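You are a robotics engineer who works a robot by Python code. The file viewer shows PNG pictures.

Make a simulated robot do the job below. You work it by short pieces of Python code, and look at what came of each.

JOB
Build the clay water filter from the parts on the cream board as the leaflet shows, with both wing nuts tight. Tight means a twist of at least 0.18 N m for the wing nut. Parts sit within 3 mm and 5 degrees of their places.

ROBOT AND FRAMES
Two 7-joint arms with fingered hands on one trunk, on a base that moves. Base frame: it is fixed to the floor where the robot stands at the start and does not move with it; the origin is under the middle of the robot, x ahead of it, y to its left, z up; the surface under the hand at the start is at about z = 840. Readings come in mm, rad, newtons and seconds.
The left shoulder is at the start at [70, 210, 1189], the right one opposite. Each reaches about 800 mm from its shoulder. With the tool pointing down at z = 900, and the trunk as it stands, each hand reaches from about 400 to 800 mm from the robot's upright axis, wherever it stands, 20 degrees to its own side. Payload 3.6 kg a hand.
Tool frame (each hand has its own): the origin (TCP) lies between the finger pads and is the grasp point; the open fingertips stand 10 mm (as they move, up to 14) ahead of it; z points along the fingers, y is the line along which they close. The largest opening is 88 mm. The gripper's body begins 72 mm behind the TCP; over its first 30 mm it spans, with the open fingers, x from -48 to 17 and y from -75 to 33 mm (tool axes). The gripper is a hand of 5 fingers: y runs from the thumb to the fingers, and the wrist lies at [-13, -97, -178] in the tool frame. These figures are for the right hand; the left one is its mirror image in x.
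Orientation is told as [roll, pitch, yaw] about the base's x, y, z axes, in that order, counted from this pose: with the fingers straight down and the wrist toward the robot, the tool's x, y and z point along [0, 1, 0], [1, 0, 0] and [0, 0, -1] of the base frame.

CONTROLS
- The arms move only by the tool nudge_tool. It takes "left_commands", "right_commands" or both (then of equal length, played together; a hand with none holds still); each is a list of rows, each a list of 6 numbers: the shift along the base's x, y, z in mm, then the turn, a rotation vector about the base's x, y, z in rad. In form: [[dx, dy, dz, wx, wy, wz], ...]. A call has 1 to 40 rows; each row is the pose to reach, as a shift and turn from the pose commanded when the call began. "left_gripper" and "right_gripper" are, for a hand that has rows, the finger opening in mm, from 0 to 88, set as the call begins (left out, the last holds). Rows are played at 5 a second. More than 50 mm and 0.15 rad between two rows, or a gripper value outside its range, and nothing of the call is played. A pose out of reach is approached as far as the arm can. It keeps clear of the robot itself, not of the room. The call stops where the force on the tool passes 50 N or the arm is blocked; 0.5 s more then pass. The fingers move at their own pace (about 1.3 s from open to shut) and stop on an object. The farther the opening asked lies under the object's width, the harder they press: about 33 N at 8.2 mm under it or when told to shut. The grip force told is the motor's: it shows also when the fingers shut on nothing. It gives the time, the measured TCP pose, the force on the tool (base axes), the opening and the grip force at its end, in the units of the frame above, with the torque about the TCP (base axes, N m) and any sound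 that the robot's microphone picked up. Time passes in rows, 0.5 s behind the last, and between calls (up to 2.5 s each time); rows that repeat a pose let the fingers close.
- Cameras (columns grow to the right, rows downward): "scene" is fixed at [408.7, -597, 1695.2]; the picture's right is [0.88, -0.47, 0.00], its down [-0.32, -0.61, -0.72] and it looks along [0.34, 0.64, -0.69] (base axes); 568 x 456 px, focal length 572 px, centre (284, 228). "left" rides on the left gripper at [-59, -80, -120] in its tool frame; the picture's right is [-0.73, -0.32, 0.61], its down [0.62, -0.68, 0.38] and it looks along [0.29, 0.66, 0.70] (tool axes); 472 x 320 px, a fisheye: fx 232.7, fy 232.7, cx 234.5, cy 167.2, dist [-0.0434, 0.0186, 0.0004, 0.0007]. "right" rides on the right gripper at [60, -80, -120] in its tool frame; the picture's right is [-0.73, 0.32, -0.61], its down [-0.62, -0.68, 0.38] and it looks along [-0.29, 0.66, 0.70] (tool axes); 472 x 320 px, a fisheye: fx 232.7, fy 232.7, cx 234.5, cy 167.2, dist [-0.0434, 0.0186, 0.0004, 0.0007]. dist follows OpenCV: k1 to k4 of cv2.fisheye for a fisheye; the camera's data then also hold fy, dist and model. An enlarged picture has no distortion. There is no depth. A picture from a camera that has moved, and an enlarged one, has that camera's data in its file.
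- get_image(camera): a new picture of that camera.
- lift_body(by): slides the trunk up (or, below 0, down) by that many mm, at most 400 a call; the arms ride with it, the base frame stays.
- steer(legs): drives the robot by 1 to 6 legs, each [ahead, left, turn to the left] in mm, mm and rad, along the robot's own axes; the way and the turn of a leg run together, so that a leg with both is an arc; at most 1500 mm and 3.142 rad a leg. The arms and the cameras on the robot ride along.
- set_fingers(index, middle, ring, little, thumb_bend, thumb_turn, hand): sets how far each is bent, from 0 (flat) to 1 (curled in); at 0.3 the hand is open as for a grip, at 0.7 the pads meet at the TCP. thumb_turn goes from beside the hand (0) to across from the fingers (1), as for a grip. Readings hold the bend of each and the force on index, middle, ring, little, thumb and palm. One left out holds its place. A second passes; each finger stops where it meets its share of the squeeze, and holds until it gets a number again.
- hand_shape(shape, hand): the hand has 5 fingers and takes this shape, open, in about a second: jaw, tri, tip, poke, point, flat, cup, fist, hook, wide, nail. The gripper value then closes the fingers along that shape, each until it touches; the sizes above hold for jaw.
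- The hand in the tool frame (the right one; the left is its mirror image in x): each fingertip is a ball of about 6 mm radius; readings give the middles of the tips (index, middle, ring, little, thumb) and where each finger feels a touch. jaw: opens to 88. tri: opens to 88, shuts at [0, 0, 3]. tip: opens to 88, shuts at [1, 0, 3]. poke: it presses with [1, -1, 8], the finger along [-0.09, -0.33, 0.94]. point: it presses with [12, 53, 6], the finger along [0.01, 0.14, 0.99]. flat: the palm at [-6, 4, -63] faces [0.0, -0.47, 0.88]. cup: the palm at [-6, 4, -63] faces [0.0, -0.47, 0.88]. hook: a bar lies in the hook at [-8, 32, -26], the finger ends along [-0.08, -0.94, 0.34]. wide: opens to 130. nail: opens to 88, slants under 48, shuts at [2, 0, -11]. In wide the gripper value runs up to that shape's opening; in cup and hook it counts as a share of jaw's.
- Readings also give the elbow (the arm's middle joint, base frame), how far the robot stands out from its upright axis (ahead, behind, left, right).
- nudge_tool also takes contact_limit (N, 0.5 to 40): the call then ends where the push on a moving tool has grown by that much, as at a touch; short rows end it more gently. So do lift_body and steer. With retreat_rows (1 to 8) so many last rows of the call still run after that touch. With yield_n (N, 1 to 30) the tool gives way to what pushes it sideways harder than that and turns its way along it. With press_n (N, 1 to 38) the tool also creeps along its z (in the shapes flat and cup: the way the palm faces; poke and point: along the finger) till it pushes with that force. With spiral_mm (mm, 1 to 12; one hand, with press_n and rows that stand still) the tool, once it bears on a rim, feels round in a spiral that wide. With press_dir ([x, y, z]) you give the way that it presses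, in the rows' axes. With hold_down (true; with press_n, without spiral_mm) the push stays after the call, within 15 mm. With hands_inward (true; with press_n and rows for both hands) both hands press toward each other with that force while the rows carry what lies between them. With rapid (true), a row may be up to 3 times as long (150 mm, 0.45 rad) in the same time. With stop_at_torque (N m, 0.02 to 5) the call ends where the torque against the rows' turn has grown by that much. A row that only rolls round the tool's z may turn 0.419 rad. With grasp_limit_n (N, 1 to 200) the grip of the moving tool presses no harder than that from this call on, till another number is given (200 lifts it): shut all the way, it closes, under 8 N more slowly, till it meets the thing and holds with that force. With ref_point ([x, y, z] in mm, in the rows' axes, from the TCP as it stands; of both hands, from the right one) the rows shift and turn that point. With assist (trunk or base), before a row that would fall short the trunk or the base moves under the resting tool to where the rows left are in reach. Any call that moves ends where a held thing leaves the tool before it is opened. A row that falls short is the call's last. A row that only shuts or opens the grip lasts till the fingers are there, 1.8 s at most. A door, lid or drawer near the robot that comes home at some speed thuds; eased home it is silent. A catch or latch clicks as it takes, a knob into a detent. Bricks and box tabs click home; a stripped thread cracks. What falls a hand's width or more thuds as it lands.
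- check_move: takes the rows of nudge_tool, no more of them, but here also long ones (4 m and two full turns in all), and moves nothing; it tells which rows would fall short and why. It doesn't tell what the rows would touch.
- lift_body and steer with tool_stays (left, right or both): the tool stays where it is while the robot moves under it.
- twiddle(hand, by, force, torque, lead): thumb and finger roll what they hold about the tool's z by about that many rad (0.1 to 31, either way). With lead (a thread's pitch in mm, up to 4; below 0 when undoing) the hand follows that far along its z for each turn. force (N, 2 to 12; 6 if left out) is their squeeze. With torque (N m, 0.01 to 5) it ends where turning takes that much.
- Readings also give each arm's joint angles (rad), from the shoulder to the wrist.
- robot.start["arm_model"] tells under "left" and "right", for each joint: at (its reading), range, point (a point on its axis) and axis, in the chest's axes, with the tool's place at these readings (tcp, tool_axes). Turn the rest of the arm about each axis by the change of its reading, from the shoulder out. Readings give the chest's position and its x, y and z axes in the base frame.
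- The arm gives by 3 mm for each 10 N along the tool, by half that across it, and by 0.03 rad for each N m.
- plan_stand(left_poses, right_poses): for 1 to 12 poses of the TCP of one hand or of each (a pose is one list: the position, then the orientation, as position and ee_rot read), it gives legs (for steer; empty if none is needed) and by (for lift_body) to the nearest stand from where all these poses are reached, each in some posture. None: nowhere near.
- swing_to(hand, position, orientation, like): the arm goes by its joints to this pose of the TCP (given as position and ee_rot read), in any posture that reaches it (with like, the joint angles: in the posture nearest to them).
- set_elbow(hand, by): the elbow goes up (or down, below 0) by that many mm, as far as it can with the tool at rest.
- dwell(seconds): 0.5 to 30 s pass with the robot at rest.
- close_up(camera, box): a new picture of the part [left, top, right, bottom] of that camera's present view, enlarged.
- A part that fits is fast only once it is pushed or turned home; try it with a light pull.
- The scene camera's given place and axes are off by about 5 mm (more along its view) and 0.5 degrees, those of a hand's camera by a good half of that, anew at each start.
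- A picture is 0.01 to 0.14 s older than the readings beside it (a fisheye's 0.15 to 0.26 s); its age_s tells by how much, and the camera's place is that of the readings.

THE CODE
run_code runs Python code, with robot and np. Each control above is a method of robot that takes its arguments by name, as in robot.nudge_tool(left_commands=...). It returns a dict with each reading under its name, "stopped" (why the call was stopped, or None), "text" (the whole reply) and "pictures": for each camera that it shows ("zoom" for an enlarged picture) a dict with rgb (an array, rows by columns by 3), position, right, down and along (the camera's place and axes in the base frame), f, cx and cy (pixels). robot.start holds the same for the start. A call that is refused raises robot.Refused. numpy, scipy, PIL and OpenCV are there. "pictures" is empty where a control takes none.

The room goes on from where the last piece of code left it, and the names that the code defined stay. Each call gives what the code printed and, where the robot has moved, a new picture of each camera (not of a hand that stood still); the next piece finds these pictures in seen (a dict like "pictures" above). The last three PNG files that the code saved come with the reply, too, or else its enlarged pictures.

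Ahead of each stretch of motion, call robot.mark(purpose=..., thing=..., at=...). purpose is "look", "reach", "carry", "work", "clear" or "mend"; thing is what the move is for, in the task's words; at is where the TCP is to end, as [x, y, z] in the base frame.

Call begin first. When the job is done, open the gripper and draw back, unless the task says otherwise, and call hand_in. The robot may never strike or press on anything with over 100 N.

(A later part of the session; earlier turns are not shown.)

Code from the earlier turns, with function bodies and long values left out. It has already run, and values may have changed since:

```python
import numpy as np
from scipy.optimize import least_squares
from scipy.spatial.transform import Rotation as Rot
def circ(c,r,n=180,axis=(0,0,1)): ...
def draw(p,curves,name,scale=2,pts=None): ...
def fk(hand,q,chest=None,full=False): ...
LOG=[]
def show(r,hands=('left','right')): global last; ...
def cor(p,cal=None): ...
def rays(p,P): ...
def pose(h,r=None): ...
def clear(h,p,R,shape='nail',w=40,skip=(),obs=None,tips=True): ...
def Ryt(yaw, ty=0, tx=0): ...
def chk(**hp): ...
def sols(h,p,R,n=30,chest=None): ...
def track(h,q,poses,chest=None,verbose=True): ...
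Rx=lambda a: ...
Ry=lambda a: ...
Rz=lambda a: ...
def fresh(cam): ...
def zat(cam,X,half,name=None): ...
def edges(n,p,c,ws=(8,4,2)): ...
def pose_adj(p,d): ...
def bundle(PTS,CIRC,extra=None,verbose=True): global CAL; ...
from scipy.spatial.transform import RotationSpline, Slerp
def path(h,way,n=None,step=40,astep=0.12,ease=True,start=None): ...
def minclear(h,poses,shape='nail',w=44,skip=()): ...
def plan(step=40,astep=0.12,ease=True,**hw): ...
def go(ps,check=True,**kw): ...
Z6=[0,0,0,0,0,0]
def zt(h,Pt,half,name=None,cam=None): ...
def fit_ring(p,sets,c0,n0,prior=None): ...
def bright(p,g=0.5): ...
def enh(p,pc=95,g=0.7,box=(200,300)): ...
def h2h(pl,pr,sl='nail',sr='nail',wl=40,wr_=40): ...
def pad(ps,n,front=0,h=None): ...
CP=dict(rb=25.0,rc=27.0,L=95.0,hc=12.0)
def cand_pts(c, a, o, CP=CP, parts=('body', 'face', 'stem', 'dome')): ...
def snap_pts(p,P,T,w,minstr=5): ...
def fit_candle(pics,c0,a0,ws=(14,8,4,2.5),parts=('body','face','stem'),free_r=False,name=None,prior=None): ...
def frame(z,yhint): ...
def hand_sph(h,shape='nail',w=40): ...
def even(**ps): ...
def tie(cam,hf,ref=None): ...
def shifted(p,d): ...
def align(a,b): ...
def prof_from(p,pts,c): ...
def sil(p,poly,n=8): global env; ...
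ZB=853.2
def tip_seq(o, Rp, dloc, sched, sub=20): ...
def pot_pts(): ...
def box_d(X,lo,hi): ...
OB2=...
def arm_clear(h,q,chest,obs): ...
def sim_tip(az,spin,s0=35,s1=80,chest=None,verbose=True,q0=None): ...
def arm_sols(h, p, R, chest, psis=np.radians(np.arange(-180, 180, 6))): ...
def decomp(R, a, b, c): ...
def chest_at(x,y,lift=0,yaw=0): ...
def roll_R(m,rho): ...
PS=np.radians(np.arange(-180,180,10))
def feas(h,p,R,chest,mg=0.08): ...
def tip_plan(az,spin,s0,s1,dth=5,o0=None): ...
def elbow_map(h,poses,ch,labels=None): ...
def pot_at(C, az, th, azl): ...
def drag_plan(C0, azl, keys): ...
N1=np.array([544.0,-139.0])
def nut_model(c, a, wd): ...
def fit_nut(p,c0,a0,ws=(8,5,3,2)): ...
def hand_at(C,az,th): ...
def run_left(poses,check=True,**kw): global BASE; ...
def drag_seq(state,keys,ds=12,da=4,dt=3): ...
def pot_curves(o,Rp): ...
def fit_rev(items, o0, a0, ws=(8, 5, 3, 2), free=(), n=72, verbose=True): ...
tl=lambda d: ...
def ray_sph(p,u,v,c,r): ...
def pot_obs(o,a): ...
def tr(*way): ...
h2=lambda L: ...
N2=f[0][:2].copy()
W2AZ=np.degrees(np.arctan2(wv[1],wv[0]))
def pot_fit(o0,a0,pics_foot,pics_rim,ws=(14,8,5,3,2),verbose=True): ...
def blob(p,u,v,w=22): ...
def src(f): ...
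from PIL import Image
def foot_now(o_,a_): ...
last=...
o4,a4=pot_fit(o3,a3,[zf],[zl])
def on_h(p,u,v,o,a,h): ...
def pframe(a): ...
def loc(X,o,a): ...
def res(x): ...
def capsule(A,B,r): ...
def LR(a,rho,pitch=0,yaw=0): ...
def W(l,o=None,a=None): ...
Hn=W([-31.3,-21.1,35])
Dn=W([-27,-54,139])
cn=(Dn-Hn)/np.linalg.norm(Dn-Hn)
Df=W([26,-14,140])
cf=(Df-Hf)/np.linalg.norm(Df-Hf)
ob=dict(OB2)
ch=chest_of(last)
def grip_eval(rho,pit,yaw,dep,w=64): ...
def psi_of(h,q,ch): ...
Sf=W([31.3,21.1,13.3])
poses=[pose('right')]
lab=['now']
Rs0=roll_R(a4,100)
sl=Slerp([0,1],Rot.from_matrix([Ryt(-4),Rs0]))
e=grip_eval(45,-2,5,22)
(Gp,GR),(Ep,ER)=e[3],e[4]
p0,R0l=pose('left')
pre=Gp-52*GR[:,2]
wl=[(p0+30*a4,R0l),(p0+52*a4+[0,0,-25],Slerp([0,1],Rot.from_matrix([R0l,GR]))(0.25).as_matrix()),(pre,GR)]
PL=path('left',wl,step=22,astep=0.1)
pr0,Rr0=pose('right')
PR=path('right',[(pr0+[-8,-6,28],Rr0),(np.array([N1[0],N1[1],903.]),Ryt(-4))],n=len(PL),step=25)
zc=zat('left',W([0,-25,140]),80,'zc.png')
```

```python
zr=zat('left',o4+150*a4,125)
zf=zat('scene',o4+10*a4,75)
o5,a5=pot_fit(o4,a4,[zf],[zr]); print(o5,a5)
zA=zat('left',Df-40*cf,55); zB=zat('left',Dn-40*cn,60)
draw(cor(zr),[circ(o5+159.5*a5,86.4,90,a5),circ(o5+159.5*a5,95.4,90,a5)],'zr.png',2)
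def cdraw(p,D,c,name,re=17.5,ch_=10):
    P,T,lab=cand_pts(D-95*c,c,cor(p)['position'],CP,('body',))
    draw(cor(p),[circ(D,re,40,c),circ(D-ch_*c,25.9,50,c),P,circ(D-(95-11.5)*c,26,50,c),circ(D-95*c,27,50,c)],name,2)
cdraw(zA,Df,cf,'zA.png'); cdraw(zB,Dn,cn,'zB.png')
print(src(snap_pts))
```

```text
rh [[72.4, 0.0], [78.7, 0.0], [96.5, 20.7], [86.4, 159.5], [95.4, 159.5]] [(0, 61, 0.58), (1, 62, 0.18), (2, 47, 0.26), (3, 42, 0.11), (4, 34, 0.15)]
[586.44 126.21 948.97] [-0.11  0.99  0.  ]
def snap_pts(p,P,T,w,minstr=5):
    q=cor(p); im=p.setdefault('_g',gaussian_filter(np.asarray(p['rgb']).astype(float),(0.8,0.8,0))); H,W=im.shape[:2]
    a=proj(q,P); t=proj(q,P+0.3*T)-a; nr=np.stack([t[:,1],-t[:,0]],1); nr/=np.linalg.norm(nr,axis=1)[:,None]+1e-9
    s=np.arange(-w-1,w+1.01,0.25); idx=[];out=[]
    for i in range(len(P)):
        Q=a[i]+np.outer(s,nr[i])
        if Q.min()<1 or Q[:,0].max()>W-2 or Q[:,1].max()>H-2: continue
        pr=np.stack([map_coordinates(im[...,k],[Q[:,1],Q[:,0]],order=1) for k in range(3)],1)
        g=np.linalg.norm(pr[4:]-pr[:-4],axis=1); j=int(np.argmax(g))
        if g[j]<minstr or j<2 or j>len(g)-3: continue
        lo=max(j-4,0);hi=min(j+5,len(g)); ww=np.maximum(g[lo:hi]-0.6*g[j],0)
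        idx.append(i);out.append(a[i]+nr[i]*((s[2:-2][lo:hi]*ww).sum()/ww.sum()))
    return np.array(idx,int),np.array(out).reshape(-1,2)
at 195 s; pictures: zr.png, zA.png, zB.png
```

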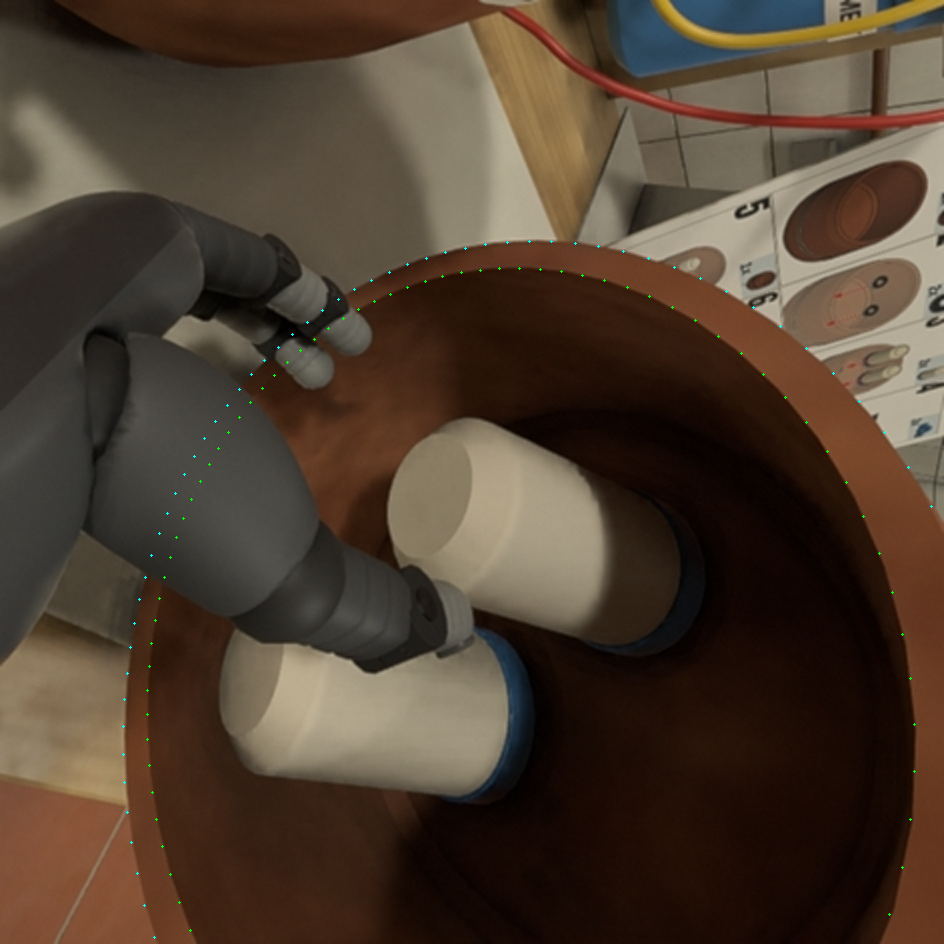

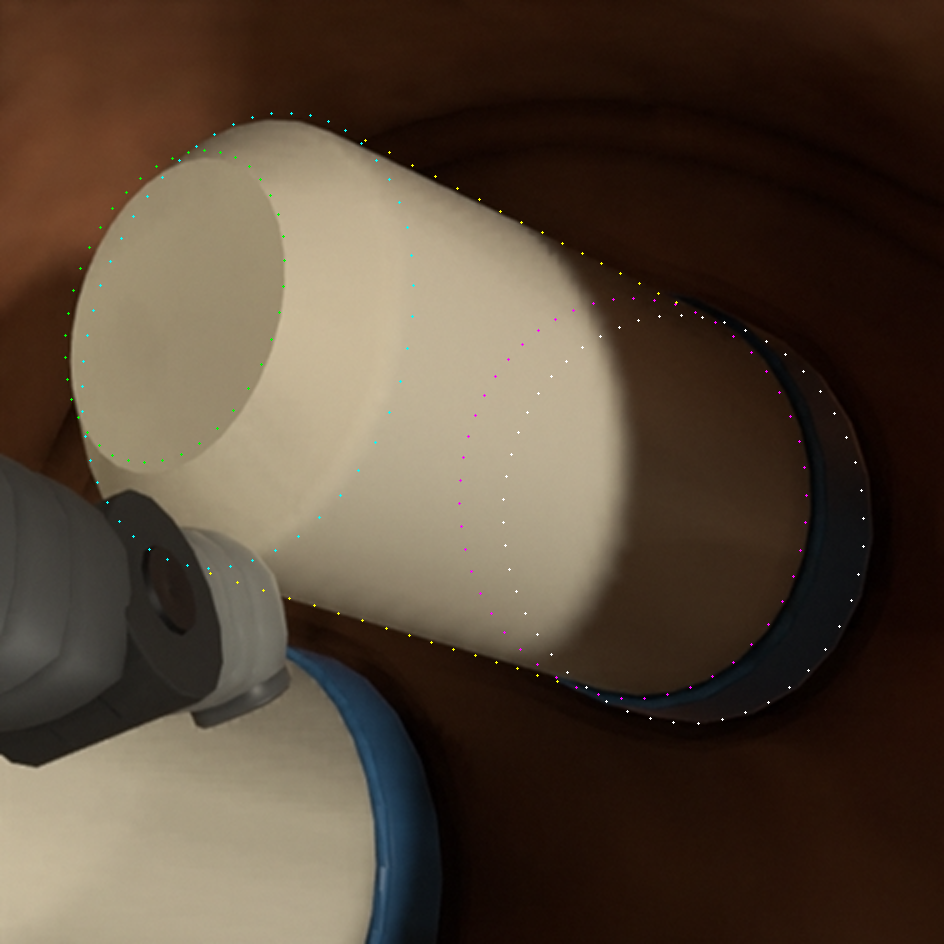

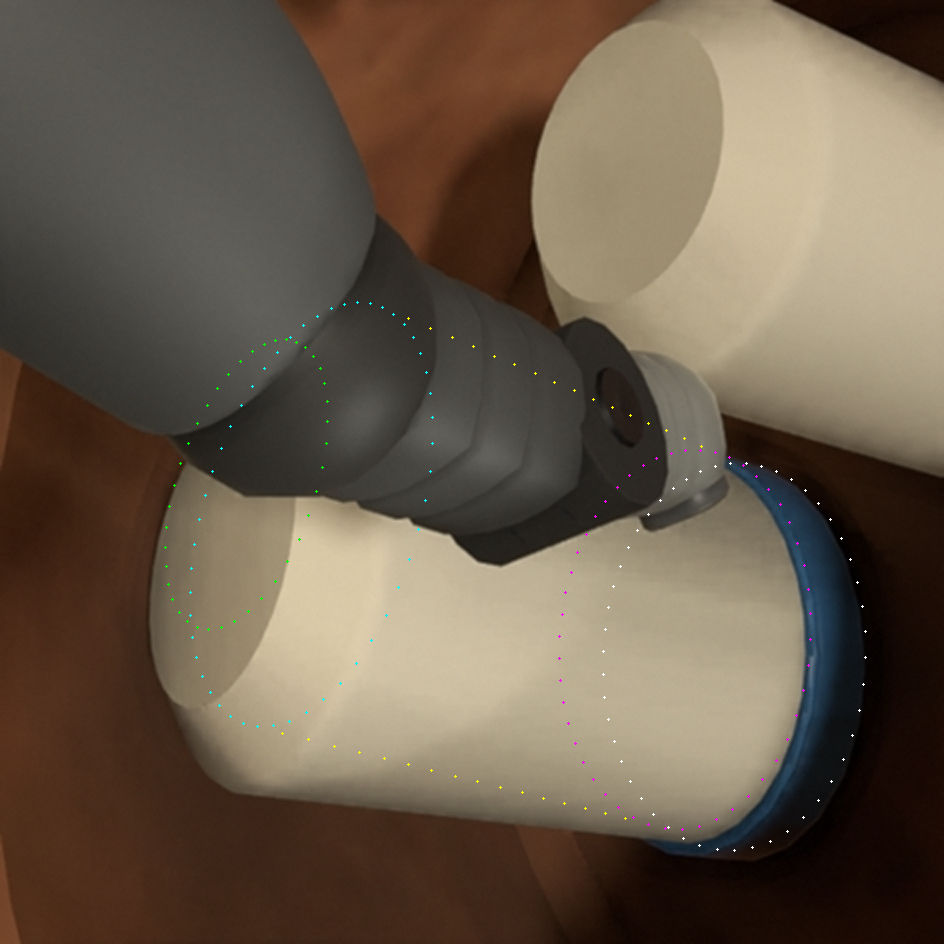

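```python
def dome_pts(D,c,o,re=17.7,chf=9.0):
    P,T,lab=cand_pts(D-95*c,c,o,CP,('body',)); P=list(P);T=list(T)
    v=o-D; vp=v-(v@c)*c; e1=vp/np.linalg.norm(vp); e2=np.cross(c,e1)
    for t in np.linspace(0,2*np.pi,40,endpoint=False):
        u=np.cos(t)*e1+np.sin(t)*e2; tg=np.cross(c,u)
        P.append(D+re*u);T.append(tg)
        if np.cos(t)>0.25: P.append(D-(95-11.5)*c+25.9*u);T.append(tg)
    return np.array(P),np.array(T)
def fit_dome(pics,D0,c0,ws=(14,8,4,2.5)):
    e1=np.cross(c0,[0.3,0.5,0.8]);e1/=np.linalg.norm(e1);e2=np.cross(c0,e1)
    af=lambda x:(c0+x[3]/100*e1+x[4]/100*e2)/np.linalg.norm(c0+x[3]/100*e1+x[4]/100*e2)
    def Bf(x):
        a=af(x); e1_=np.cross(a,e2);e1_/=np.linalg.norm(e1_); return np.stack([e1_,np.cross(a,e1_),a],1)
    x=np.r_[D0,0,0]; Q=[cor(p) for p in pics]
    for w in ws:
        obs=[]
        for p,q in zip(pics,Q):
            P,T=dome_pts(x[:3],af(x),q['position']); idx,uv=snap_pts(p,P,T,w); B=Bf(x)
            obs.append((q,((P-x[:3])@B)[idx],(T@B)[idx],rays(q,uv)[1]))
        def res(y):
            B=Bf(y); out=[]
            for q,Pl,Tl,d in obs:
                X=y[:3]+Pl@B.T; nn=np.cross(Tl@B.T,d); nn/=np.linalg.norm(nn,axis=1)[:,None]; out.append(((X-q['position'])*nn).sum(1))
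            return np.concatenate(out+[(y[:3]-D0)*0.02,y[3:]*0.02])
        s=least_squares(res,x,loss='cauchy',f_scale=0.4 if w>4 else 0.25); x=s.x
    print('dome fit inliers',int((np.abs(s.fun)<0.4).sum()),'of',len(s.fun))
    return x[:3],af(x)
Df,cf=fit_dome([zA],Df,cf); print(Df,cf,loc(Df,o5,a5),loc(Df-109*cf,o5,a5),loc(Df-125*cf,o5,a5),np.degrees(np.arccos(cf@a5)))
Dn0=W([-37,-50,139]); cn0=(Dn0-Hn)/np.linalg.norm(Dn0-Hn)
Dn,cn=fit_dome([zB],Dn0,cn0); print(Dn,cn,loc(Dn,o5,a5),loc(Dn-109*cn,o5,a5),loc(Dn-125*cn,o5,a5),np.degrees(np.arccos(cn@a5)))
cdraw(zA,Df,cf,'zA.png',17.7,9); cdraw(zB,Dn,cn,'zB.png',17.7,9)
r=robot.hand_shape(shape='tri',hand='right') if False else None
zn=zat('right',[N1[0],N1[1],862],30)
wd=np.array([np.cos(np.radians(86)),np.sin(np.radians(86)),0])
draw(cor(zn),nut_model(np.array([N1[0],N1[1],ZB]),np.array([0,0,1.]),wd),'zn.png',2)
```

```text
dome fit inliers 84 of 85
[595.98 266.47 932.5 ] [-0.17  0.93 -0.33] [ 24.28 -16.55 138.46] [32.05 19.99 36.06] [33.2  25.36 21.03] 20.044165195019445
dome fit inliers 66 of 69
[534.79 258.7  891.65] [-0.16  0.93 -0.32] [-37.39 -57.39 137.17] [-31.09 -22.13  34.22] [-30.16 -16.95  19.11] 19.18652431536287
at 195 s; pictures: zA.png, zB.png, zn.png
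```

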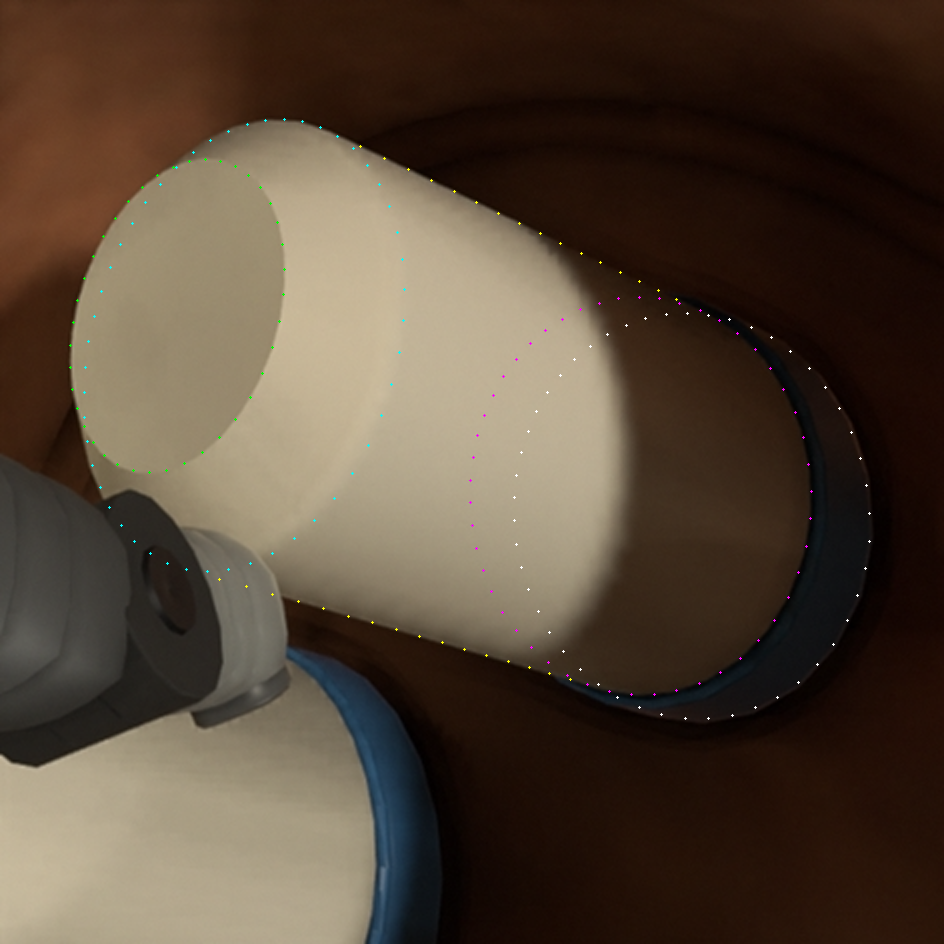

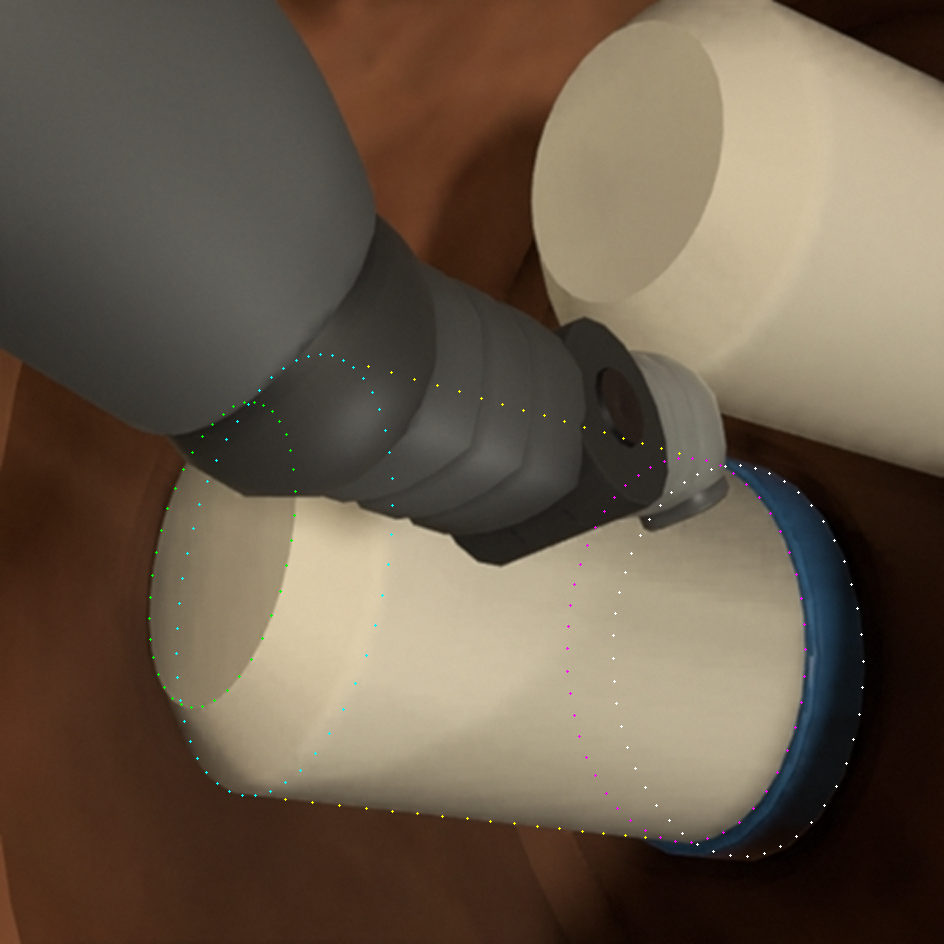

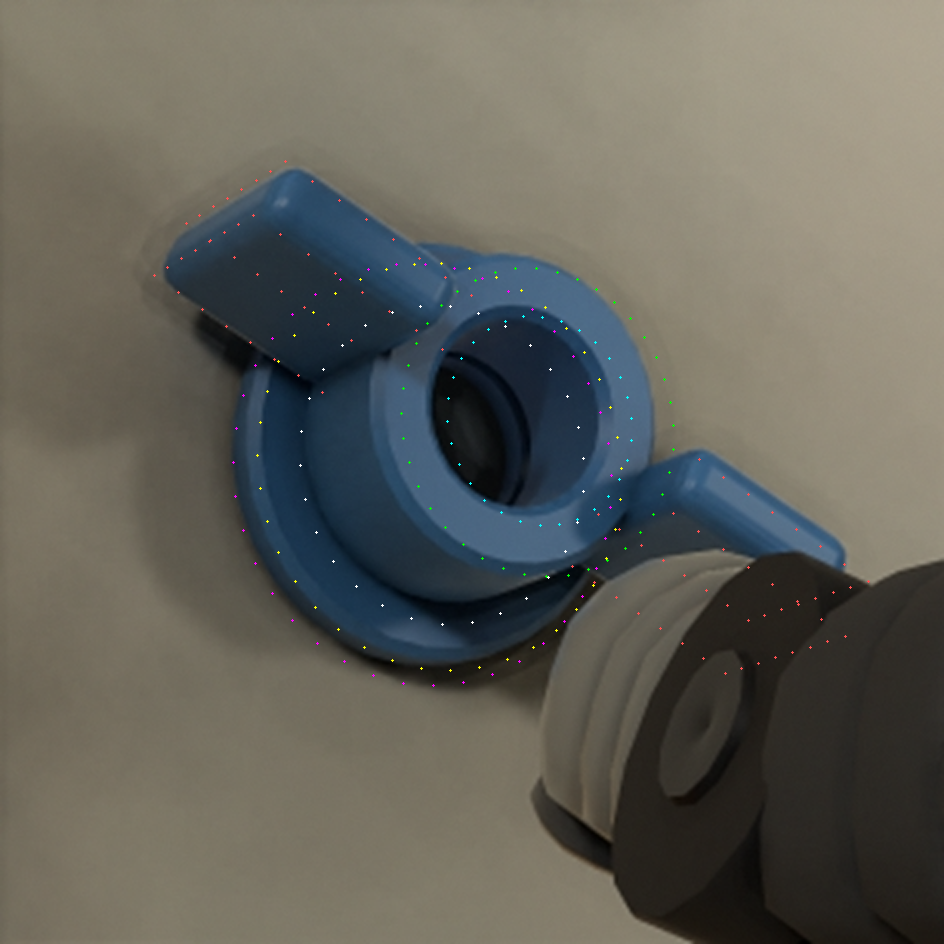

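```python
o4,a4=o5,a5; ex,ez=pframe(a4)
ob['pot']=pot_obs(o4,a4); ob['near']=capsule(Dn-95*cn,Dn,26); ob.pop('far',None)
HF=np.array([31.6,21.0]); HN=-HF
def grip_eval(rho,pit,yaw,dep,w=64):
    G=Df-dep*cf; R=LR(a4,rho,pit,yaw); p=G-3*R[:,2]
    c=clear('left',p,R,'tri',w,obs=ob)
    Ra=align(cf,a4); G2=W([*HF,138-dep]); R2=Ra@R; p2=G2-3*R2[:,2]
    c2=clear('left',p2,R2,'tri',52,obs=ob)
    c3=clear('left',p,R,'tri',w,obs={'c':capsule(Df-95*cf,Df-5*cf,26)},tips=False)
    return min(v[0] for v in c.values()),min(v[0] for v in c2.values()),c3['c'][0],(p,R),(p2,R2)
for args in [(45,-2,5,22),(45,-2,5,26),(45,-6,5,26),(40,-6,5,26),(40,-6,3,28),(35,-8,3,28)]: print(args,grip_eval(*args)[:3])
robot.mark(purpose='reach',thing='wing nut',at=[544,-139,866])
r=robot.hand_shape(shape='tri',hand='right'); show(r,['right']); print(r['right_fingertips'],r['left_fingertips'])
```

```text
(45, -2, 5, 22) (5.9, 9.4, 5.6)
(45, -2, 5, 26) (6.2, 9.0, 3.4)
(45, -6, 5, 26) (5.0, 9.2, 3.9)
(40, -6, 5, 26) (5.3, 11.6, 3.8)
(40, -6, 3, 28) (4.9, 10.7, 3.8)
(35, -8, 3, 28) (4.8, 10.2, 4.2)
t 195.5 stopped: None
right pos [543.8, -139.2, 902.8] rot [0.0, 0.001, -0.072] F [0.1, -0.3, 0.4] M [0.0, 0.0, -0.01] w 84.9 gf 0.0
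   q [1.34, 1.286, -2.103, 2.152, 0.243, -0.857, 1.604] ff [0.0, 0.0, 0.0, 0.0, 0.0, 0.0]
[[7.3, 46.3, 3.2], [-7.9, 44.6, 4.0], [-20.6, -6.3, -46.9], [-30.8, -6.3, -52.2], [0.1, -50.1, 1.4]] [[-8.3, 38.3, 4.0], [6.9, 37.4, 4.0], [21.9, -6.3, -46.7], [29.8, -6.7, -51.9], [-0.1, -38.8, 2.8]]
at 196 s; pictures: scene, right
```

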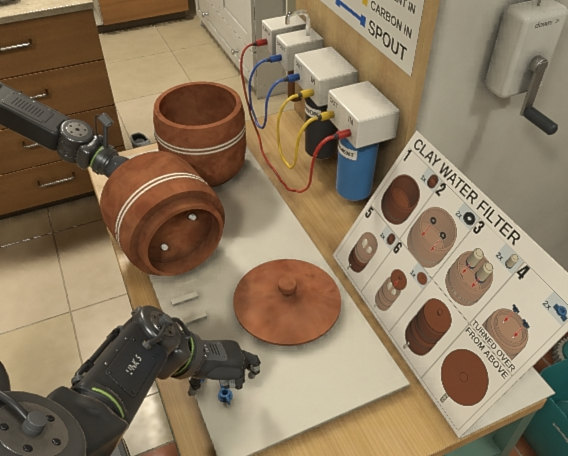

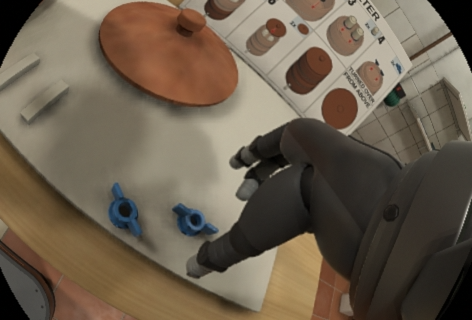

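```python
zn=zat('right',[N1[0],N1[1],862],28)
Image.fromarray(np.asarray(zn['rgb'])).resize((944,944),Image.LANCZOS).save('zn0.png')
NP=dict(rb=5.35,rh=8.4,hh=13.4,rf=11.9,hf=1.3,rw=20.5,hw=17.0,tw=1.75)
def nut_pts(c,R,o,parts=('bore','hub','flange','wing'),NP=NP):
    # R columns: wing dir, side, axis (toward the wings)
    wd,t,a=R.T; P=[];T=[]; v=o-c; vp=v-(v@a)*a; e1=vp/np.linalg.norm(vp); e2=np.cross(a,e1)
    for th in np.linspace(0,2*np.pi,36,endpoint=False):
        u=np.cos(th)*e1+np.sin(th)*e2; tg=np.cross(a,u)
        if 'bore' in parts: P.append(c+NP['hh']*a+NP['rb']*u);T.append(tg)
        if 'hub' in parts and abs(u@wd)<0.85 and np.cos(th)<0: P.append(c+(NP['hh']-.4)*a+(NP['rh']+.1)*u);T.append(tg)
        if 'flange' in parts and abs(u@wd)<0.85 and np.cos(th)>0.1: P.append(c+0.7*a+NP['rf']*u);T.append(tg)
    if 'wing' in parts:
        sg=-np.sign(v@t)
        for s in (1,-1):
            for r_ in np.linspace(11,19,6): P.append(c+s*r_*wd+(NP['hw']-.4)*a+sg*(NP['tw']-.2)*t);T.append(wd)
    return np.array(P),np.array(T)
def fit_nut(pics,c0,R0_,wp=(0.02,0.02,0.02,0.02,0.02,0.01),ws=(16,10,5,3),parts=('bore','hub','flange','wing'),name=None):
    x=np.zeros(6); Q=[cor(p) for p in pics]; f=lambda x:(c0+R0_@x[:3],R0_@Rot.from_rotvec(x[3:]/20).as_matrix())
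    for w in ws:
        obs=[]; c,R=f(x)
        for p,q in zip(pics,Q):
            P,T=nut_pts(c,R,q['position'],parts); idx,uv=snap_pts(p,P,T,w); obs.append((q,((P-c)@R)[idx],(T@R)[idx],rays(q,uv)[1]))
        def res(y):
            c,R=f(y); out=[]
            for q,Pl,Tl,d in obs:
                X=c+Pl@R.T; nn=np.cross(Tl@R.T,d); nn/=np.linalg.norm(nn,axis=1)[:,None]; out.append(((X-q['position'])*nn).sum(1))
            return np.concatenate(out+[y*np.array(wp)])
        s=least_squares(res,x,loss='cauchy',f_scale=0.3 if w>4 else 0.15); x=s.x
    c,R=f(x); print('nut fit inliers',int((np.abs(s.fun)<0.25).sum()),'of',len(s.fun))
    if name:
        for i,q in enumerate(Q): draw(q,[nut_pts(c,R,q['position'],parts)[0],nut_model(c,R[:,2],R[:,0])[-1]],name+str(i)+'.png',2)
    return c,R
c1,Rn1=fit_nut([zn],np.array([N1[0]+0.8,N1[1]+0.5,ZB]),Rz(91),wp=(0.02,0.02,50,50,50,0.01),name='nf')
print(c1,np.degrees(np.arctan2(Rn1[1,0],Rn1[0,0])))
```

```text
nut fit inliers 52 of 60
[ 544.24 -137.51  853.2 ] 89.80034260400336
at 196 s; pictures: zn0.png, nf0.png
```

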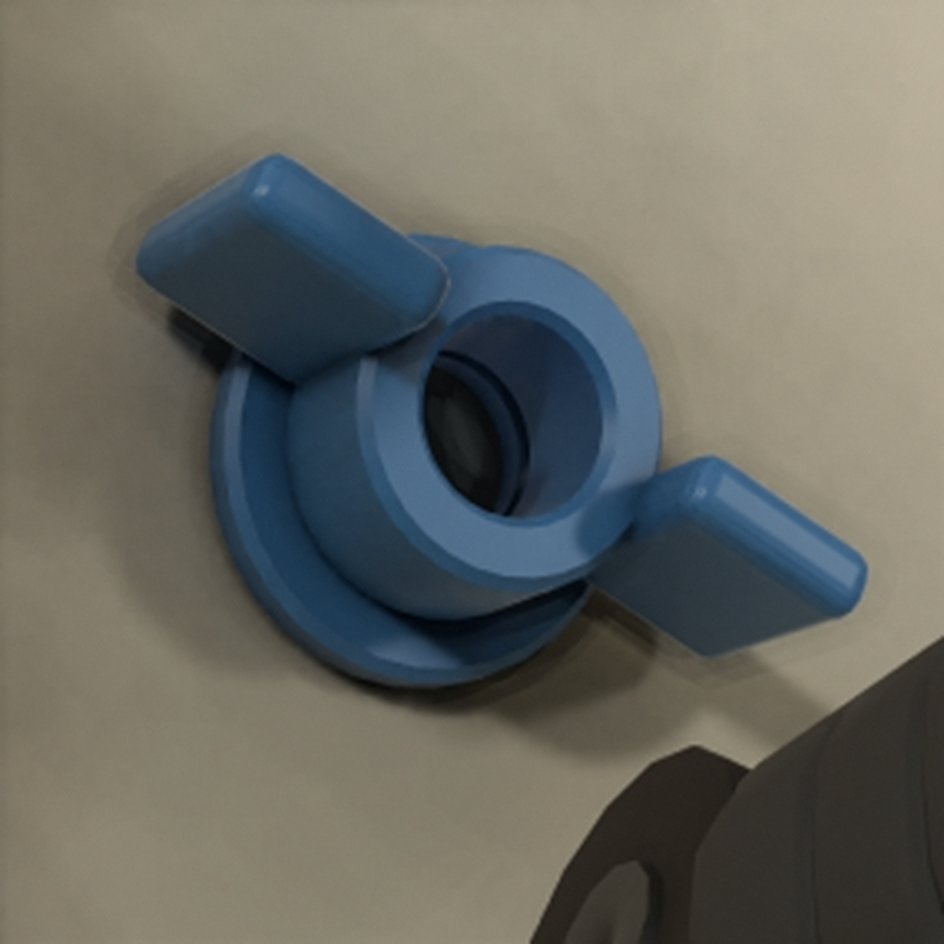

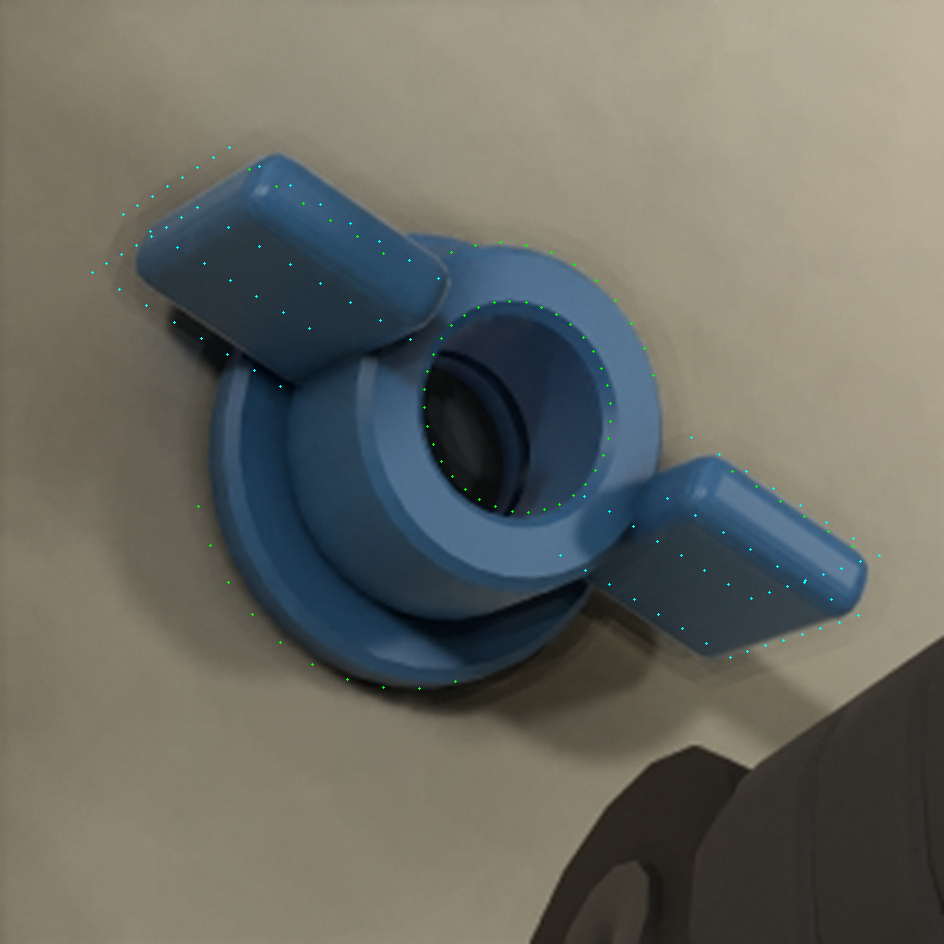

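```python
e=grip_eval(42,-4,5,25); print(e[:3]); (Gp,GR),(Ep,ER)=e[3],e[4]
PL=path('left',[(Gp-22*GR[:,2],GR),(Gp,GR)],n=8,step=12)
Rn=Ryt(-3); Pn=np.array([544.2,-137.7,865.3])-Rn@np.array([-0.3,1.0,0])
PR=path('right',[(Pn+[0,0,18],Rn),(Pn,Rn)],n=len(PL),step=12)
ob['far']=capsule(Df-95*cf,Df-4*cf,26)
for p,R in PL:
    c=clear('left',p,R,'tri',64,obs=ob); print(loc(p,o4,a4).round(0),{k:v for k,v in c.items() if v[0]<15})
robot.mark(purpose='reach',thing='far candle (left hand), wing nut (right hand)',at=[float(v) for v in Gp.round()])
r=go(even(left=PL,right=PR),right_gripper=32)
print(Gp,Pn,r['right_fingertips'])
zA=zat('left',Df-30*cf,60); cdraw(zA,Df,cf,'zA.png',17.7,9)
zn=zat('right',[544.2,-137.7,862],32); draw(cor(zn),nut_model(np.array([544.2,-137.7,ZB]),np.array([0,0,1.]),Rz(87)[:,0]),'zn.png',2)
```

```text
(5.6, 10.7, 3.9)
[ 21. -10. 168.] {}
[ 22. -10. 160.] {}
[ 23. -10. 152.] {'pot': (14.7, 43), 'far': (12.2, 40)}
[ 24. -10. 143.] {'pot': (11.9, 43), 'far': (6.2, 44)}
[ 24. -10. 135.] {'pot': (11.2, 42), 'far': (2.3, 48)}
[ 25.  -9. 127.] {'pot': (6.9, 42), 'near': (13.9, 54), 'far': (2.9, 48)}
[ 26.  -9. 121.] {'pot': (5.6, 42), 'near': (9.6, 54), 'far': (4.1, 48)}
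[ 26.  -8. 118.] {'pot': (5.6, 42), 'near': (7.8, 54), 'far': (3.5, 47)}
t 197.7 stopped: None
left pos [598.5, 249.3, 939.5] rot [-1.673, 0.828, 0.111] F [0.5, 0.2, 0.0] M [-0.02, 0.01, 0.02] w 64.2 gf 0.1
   q [0.532, 0.955, -1.258, 1.801, 2.431, -0.023, 0.742] ff [0.0, 0.1, 0.0, 0.0, 0.0, 0.0]
right pos [542.9, -135.1, 865.2] rot [0.002, 0.0, -0.057] F [-0.9, -0.6, -0.6] M [0.01, 0.01, -0.01] w 31.0 gf 0.2
   q [1.23, 1.21, -2.093, 2.054, 0.131, -0.82, 1.7] ff [0.0, 0.1, 0.0, 0.0, 0.0, 0.0]
TEXT: left joints allow a turn about the tool's z of: [1.745, -1.92] | right joints allow a turn about the tool's z of: [1.571, -0.698]
[599.66 246.23 940.66] [ 543.22 -137.35  865.3 ] [[6.4, 21.6, 4.1], [-6.9, 22.0, 2.8], [-21.3, -7.1, -45.2], [-29.5, -6.9, -51.8], [0.4, -21.8, 2.7]]
at 198 s; pictures: scene, right, left, zA.png, zn.png
```

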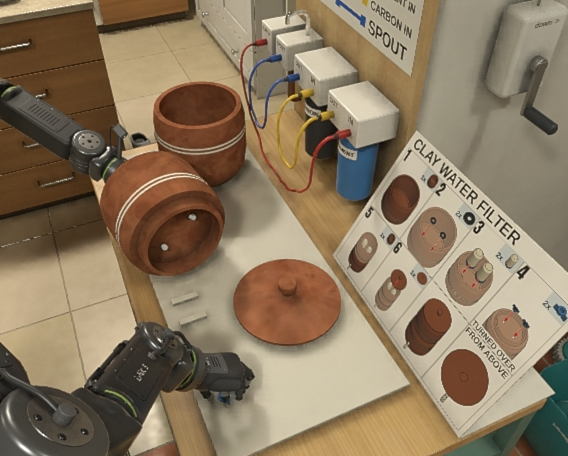

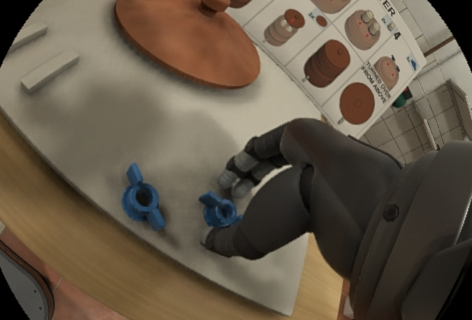

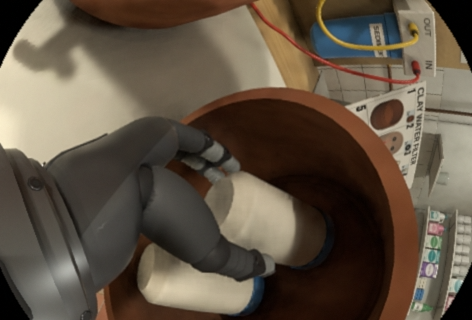

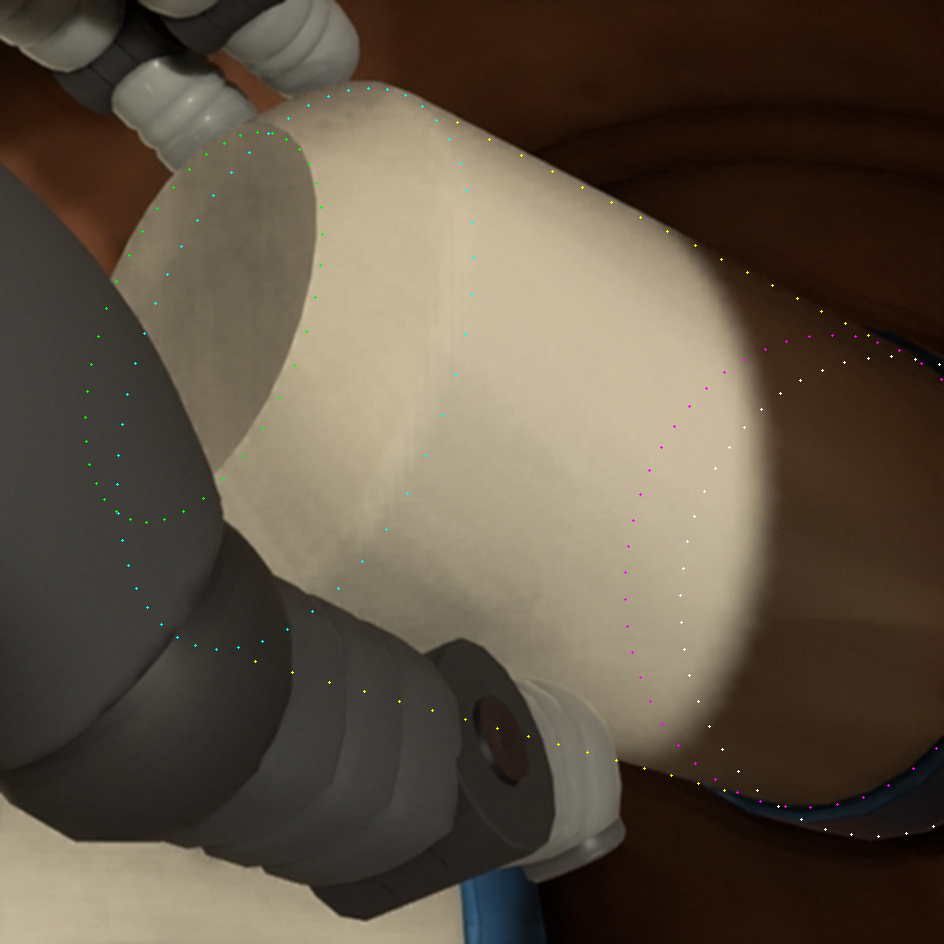

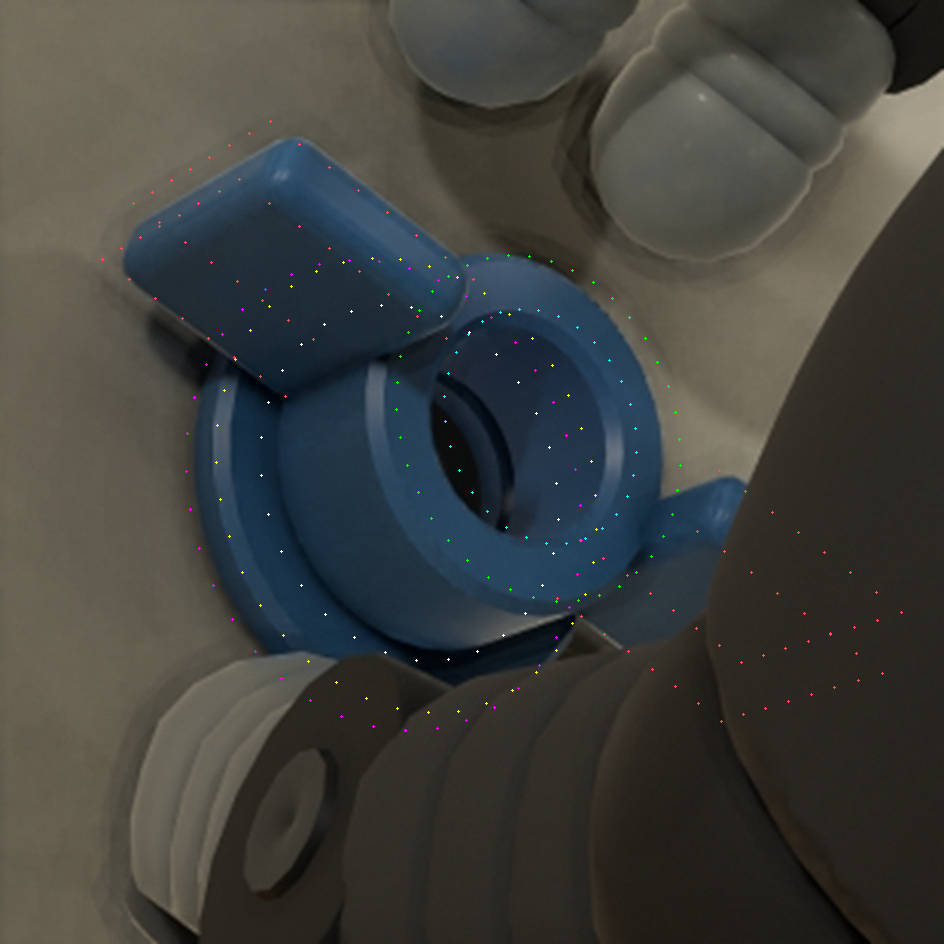

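```python
print(last['chest position'],last['robot x, y, heading'],LOG[-2]['chest position'],LOG[-2]['robot x, y, heading'])
r=robot.dwell(seconds=0.5); show(r); print(r['chest position'],r['robot x, y, heading'],r['right_fingertips'])
zn=zat('right',[544.2,-137.7,862],32)
c1,Rn1=fit_nut([zn],np.array([544.2,-137.7,ZB]),Rz(87),wp=(0.02,0.02,50,50,50,0.3),name='nf')
p,R=pose('right'); print(c1,R.T@(c1+[0,0,9]-p))
zA=zat('left',Df-30*cf,70); Df2,cf2=fit_dome([zA],Df,cf,ws=(8,4,2.5)); print(Df2,cf2); cdraw(zA,Df2,cf2,'zA.png',17.7,9)
p,R=pose('left'); print(R.T@(Df2-25*cf2-p),R.T@cf2)
```

```text
[131.6, 160.7, 1289.7] [129.3, 158.6, -0.004] [131.4, 160.8, 1289.7] [129.3, 158.6, -0.004]
t 198.2 stopped: None
left pos [598.8, 249.5, 939.9] rot [-1.673, 0.828, 0.111] F [0.2, 0.3, 0.0] M [0.0, -0.04, 0.0] w 64.2 gf 0.0
   q [0.534, 0.956, -1.26, 1.801, 2.431, -0.023, 0.744] ff [0.0, 0.0, 0.0, 0.0, 0.0, 0.0]
right pos [542.8, -135.1, 865.2] rot [0.002, 0.0, -0.057] F [-0.3, -0.6, 0.4] M [0.01, 0.0, -0.03] w 31.0 gf 0.1
   q [1.23, 1.21, -2.093, 2.056, 0.131, -0.82, 1.7] ff [0.0, 0.0, 0.0, 0.0, 0.0, 0.1]
[131.6, 160.6, 1289.7] [129.3, 158.6, -0.004] [[6.4, 21.6, 4.1], [-6.9, 22.0, 2.8], [-21.3, -7.1, -45.2], [-29.5, -6.9, -51.8], [0.4, -21.8, 2.7]]
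nut fit inliers 42 of 48
[ 544.15 -136.81  853.2 ] [-1.64  1.44  3.  ]
dome fit inliers 61 of 61
[596.52 267.68 932.32] [-0.17  0.93 -0.34]
[-1.01  0.24  5.29] [ 0.18  0.21 -0.96]
at 198 s; pictures: scene, nf0.png, zA.png
```

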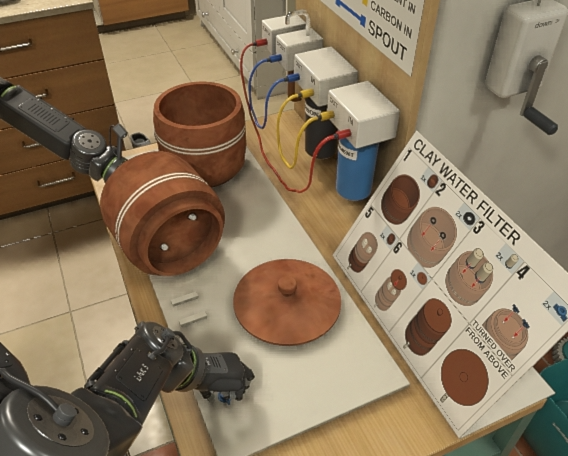

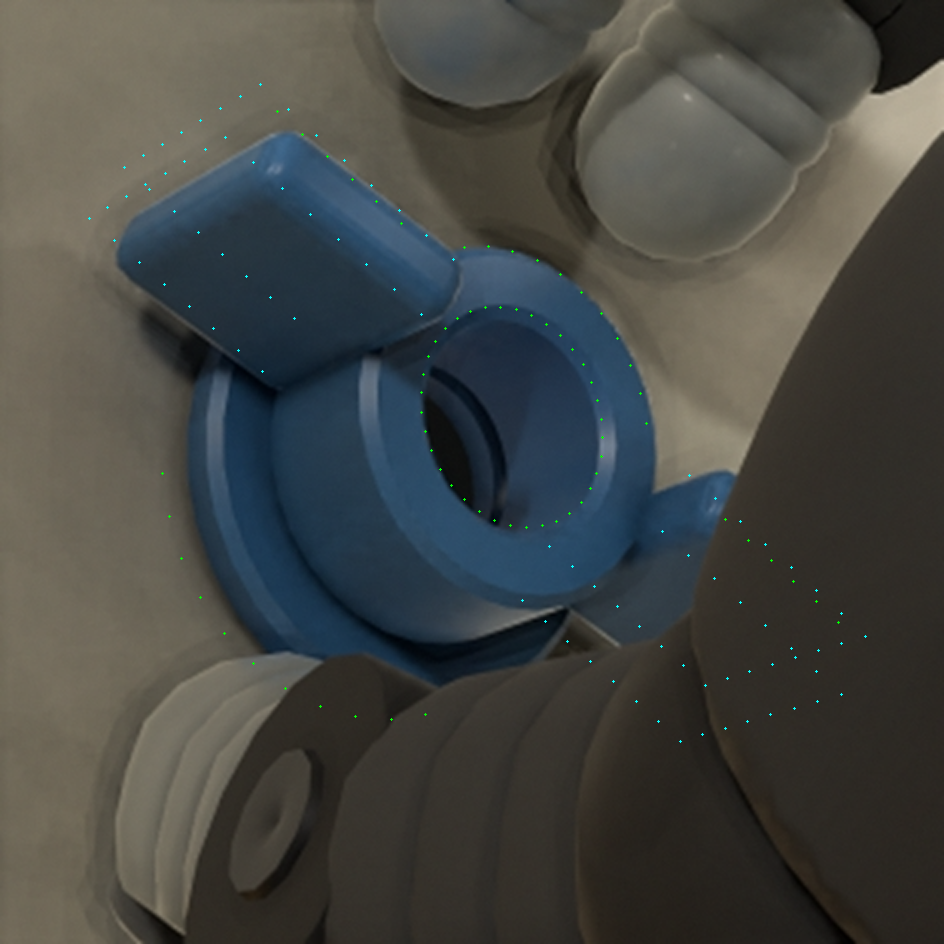

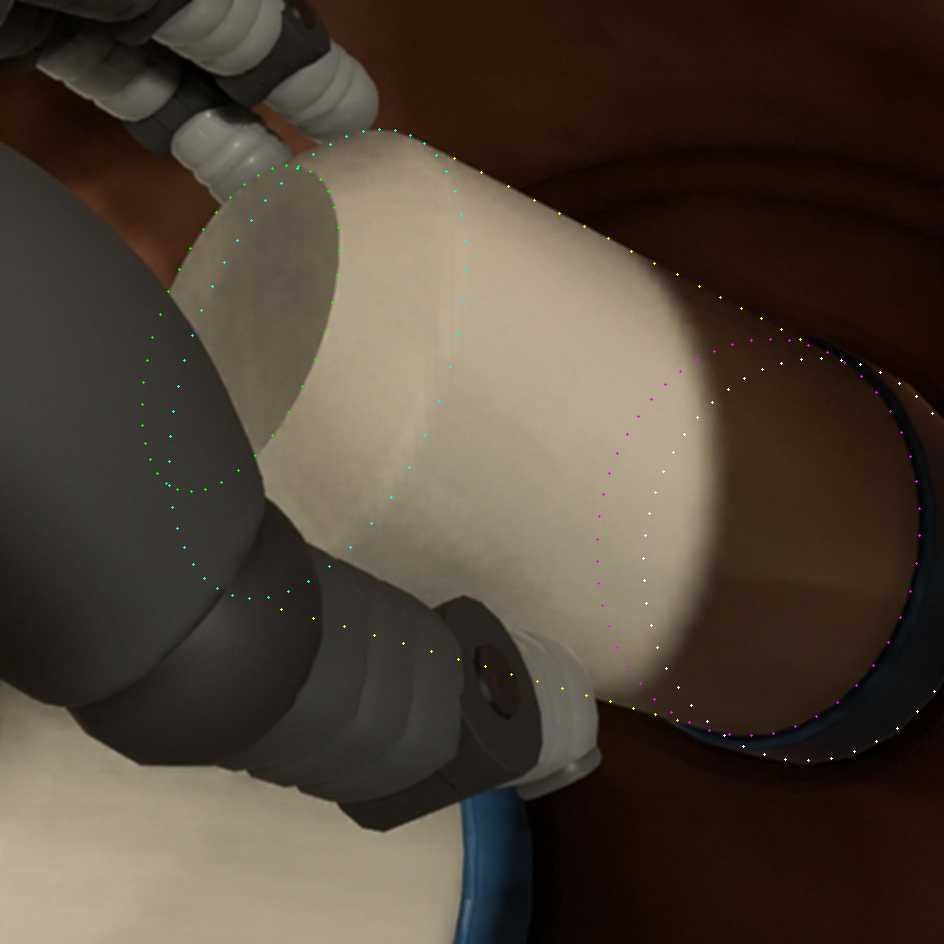

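```python
pL,RL=pose('left'); pR,RR=pose('right')
dl=RL@np.array([-1.0,0.2,2.5]); dr=RR@np.array([-1.2,0.3,0])
r=robot.nudge_tool(left_commands=[[*map(float,dl),0,0,0]],right_commands=[[*map(float,dr),0,0,0]]); show(r)
r=robot.nudge_tool(left_commands=[Z6],right_commands=[Z6],left_gripper=0,right_gripper=0,grasp_limit_n=14); show(r)
r=robot.dwell(seconds=0.5); show(r); print(r['left_fingertips'],r['right_fingertips'],r['left_mean force'],r['right_mean force'])
zn=zat('right',[544.2,-137.7,862],32,'zn.png')
zA=zat('left',Df-30*cf,70,'zA.png')
```

```text
t 198.8 stopped: None
left pos [600.1, 246.1, 940.9] rot [-1.675, 0.831, 0.113] F [0.5, 0.4, 0.0] M [0.02, -0.02, -0.01] w 64.2 gf 0.0
   q [0.546, 0.951, -1.276, 1.801, 2.433, -0.016, 0.747] ff [0.0, 0.1, 0.1, 0.0, 0.0, 0.1]
right pos [543.1, -137.9, 864.6] rot [0.002, 0.002, -0.057] F [-0.1, -0.5, -0.7] M [-0.02, -0.01, -0.01] w 31.0 gf 0.0
   q [1.232, 1.215, -2.093, 2.054, 0.133, -0.813, 1.696] ff [0.1, 0.1, 0.0, 0.0, 0.1, 0.0]
TEXT: left joints allow a turn about the tool's z of: [1.745, -1.92] | right joints allow a turn about the tool's z of: [1.571, -0.698]
t 200.3 stopped: None
left pos [600.1, 246.0, 941.3] rot [-1.676, 0.83, 0.112] F [-0.4, 0.8, 0.2] M [-0.05, -0.03, -0.02] w 47.1 gf 13.7
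   q [0.546, 0.951, -1.274, 1.801, 2.433, -0.016, 0.747] ff [3.9, 4.5, 0.0, 0.1, 8.8, 0.0]
right pos [543.0, -137.9, 864.6] rot [0.002, 0.0, -0.057] F [0.3, -1.0, 0.0] M [0.0, 0.0, -0.01] w 10.9 gf 13.9
   q [1.232, 1.215, -2.093, 2.054, 0.131, -0.813, 1.696] ff [4.6, 7.5, 0.0, 0.0, 10.7, 0.1]
TEXT: left joints allow a turn about the tool's z of: [1.745, -1.92] | right joints allow a turn about the tool's z of: [1.571, -0.698]
t 200.8 stopped: None
left pos [600.2, 245.7, 941.3] rot [-1.678, 0.83, 0.11] F [0.5, 0.0, 1.7] M [-0.05, -0.02, -0.04] w 44.3 gf 13.9
   q [0.545, 0.949, -1.271, 1.799, 2.431, -0.019, 0.747] ff [6.5, 6.8, 0.1, 0.0, 13.1, 0.0]
right pos [543.1, -137.9, 864.5] rot [0.002, 0.002, -0.057] F [0.0, 0.1, -0.2] M [0.01, -0.01, 0.0] w 9.6 gf 13.7
   q [1.232, 1.215, -2.093, 2.054, 0.133, -0.813, 1.696] ff [4.8, 8.5, 0.1, 0.0, 11.6, 0.0]
[[-8.5, 26.0, 3.4], [7.2, 28.6, 3.6], [21.2, -5.5, -51.2], [29.4, -6.8, -56.8], [-0.2, -32.2, 2.2]] [[8.9, 7.0, 3.0], [-8.1, 11.8, 2.8], [-20.8, -5.7, -51.1], [-29.8, -7.0, -56.2], [1.1, -11.5, 1.9]] [0.36, 0.04, 0.4] [0.24, 0.03, -0.27]
at 201 s; pictures: scene, right, left, zn.png, zA.png
```

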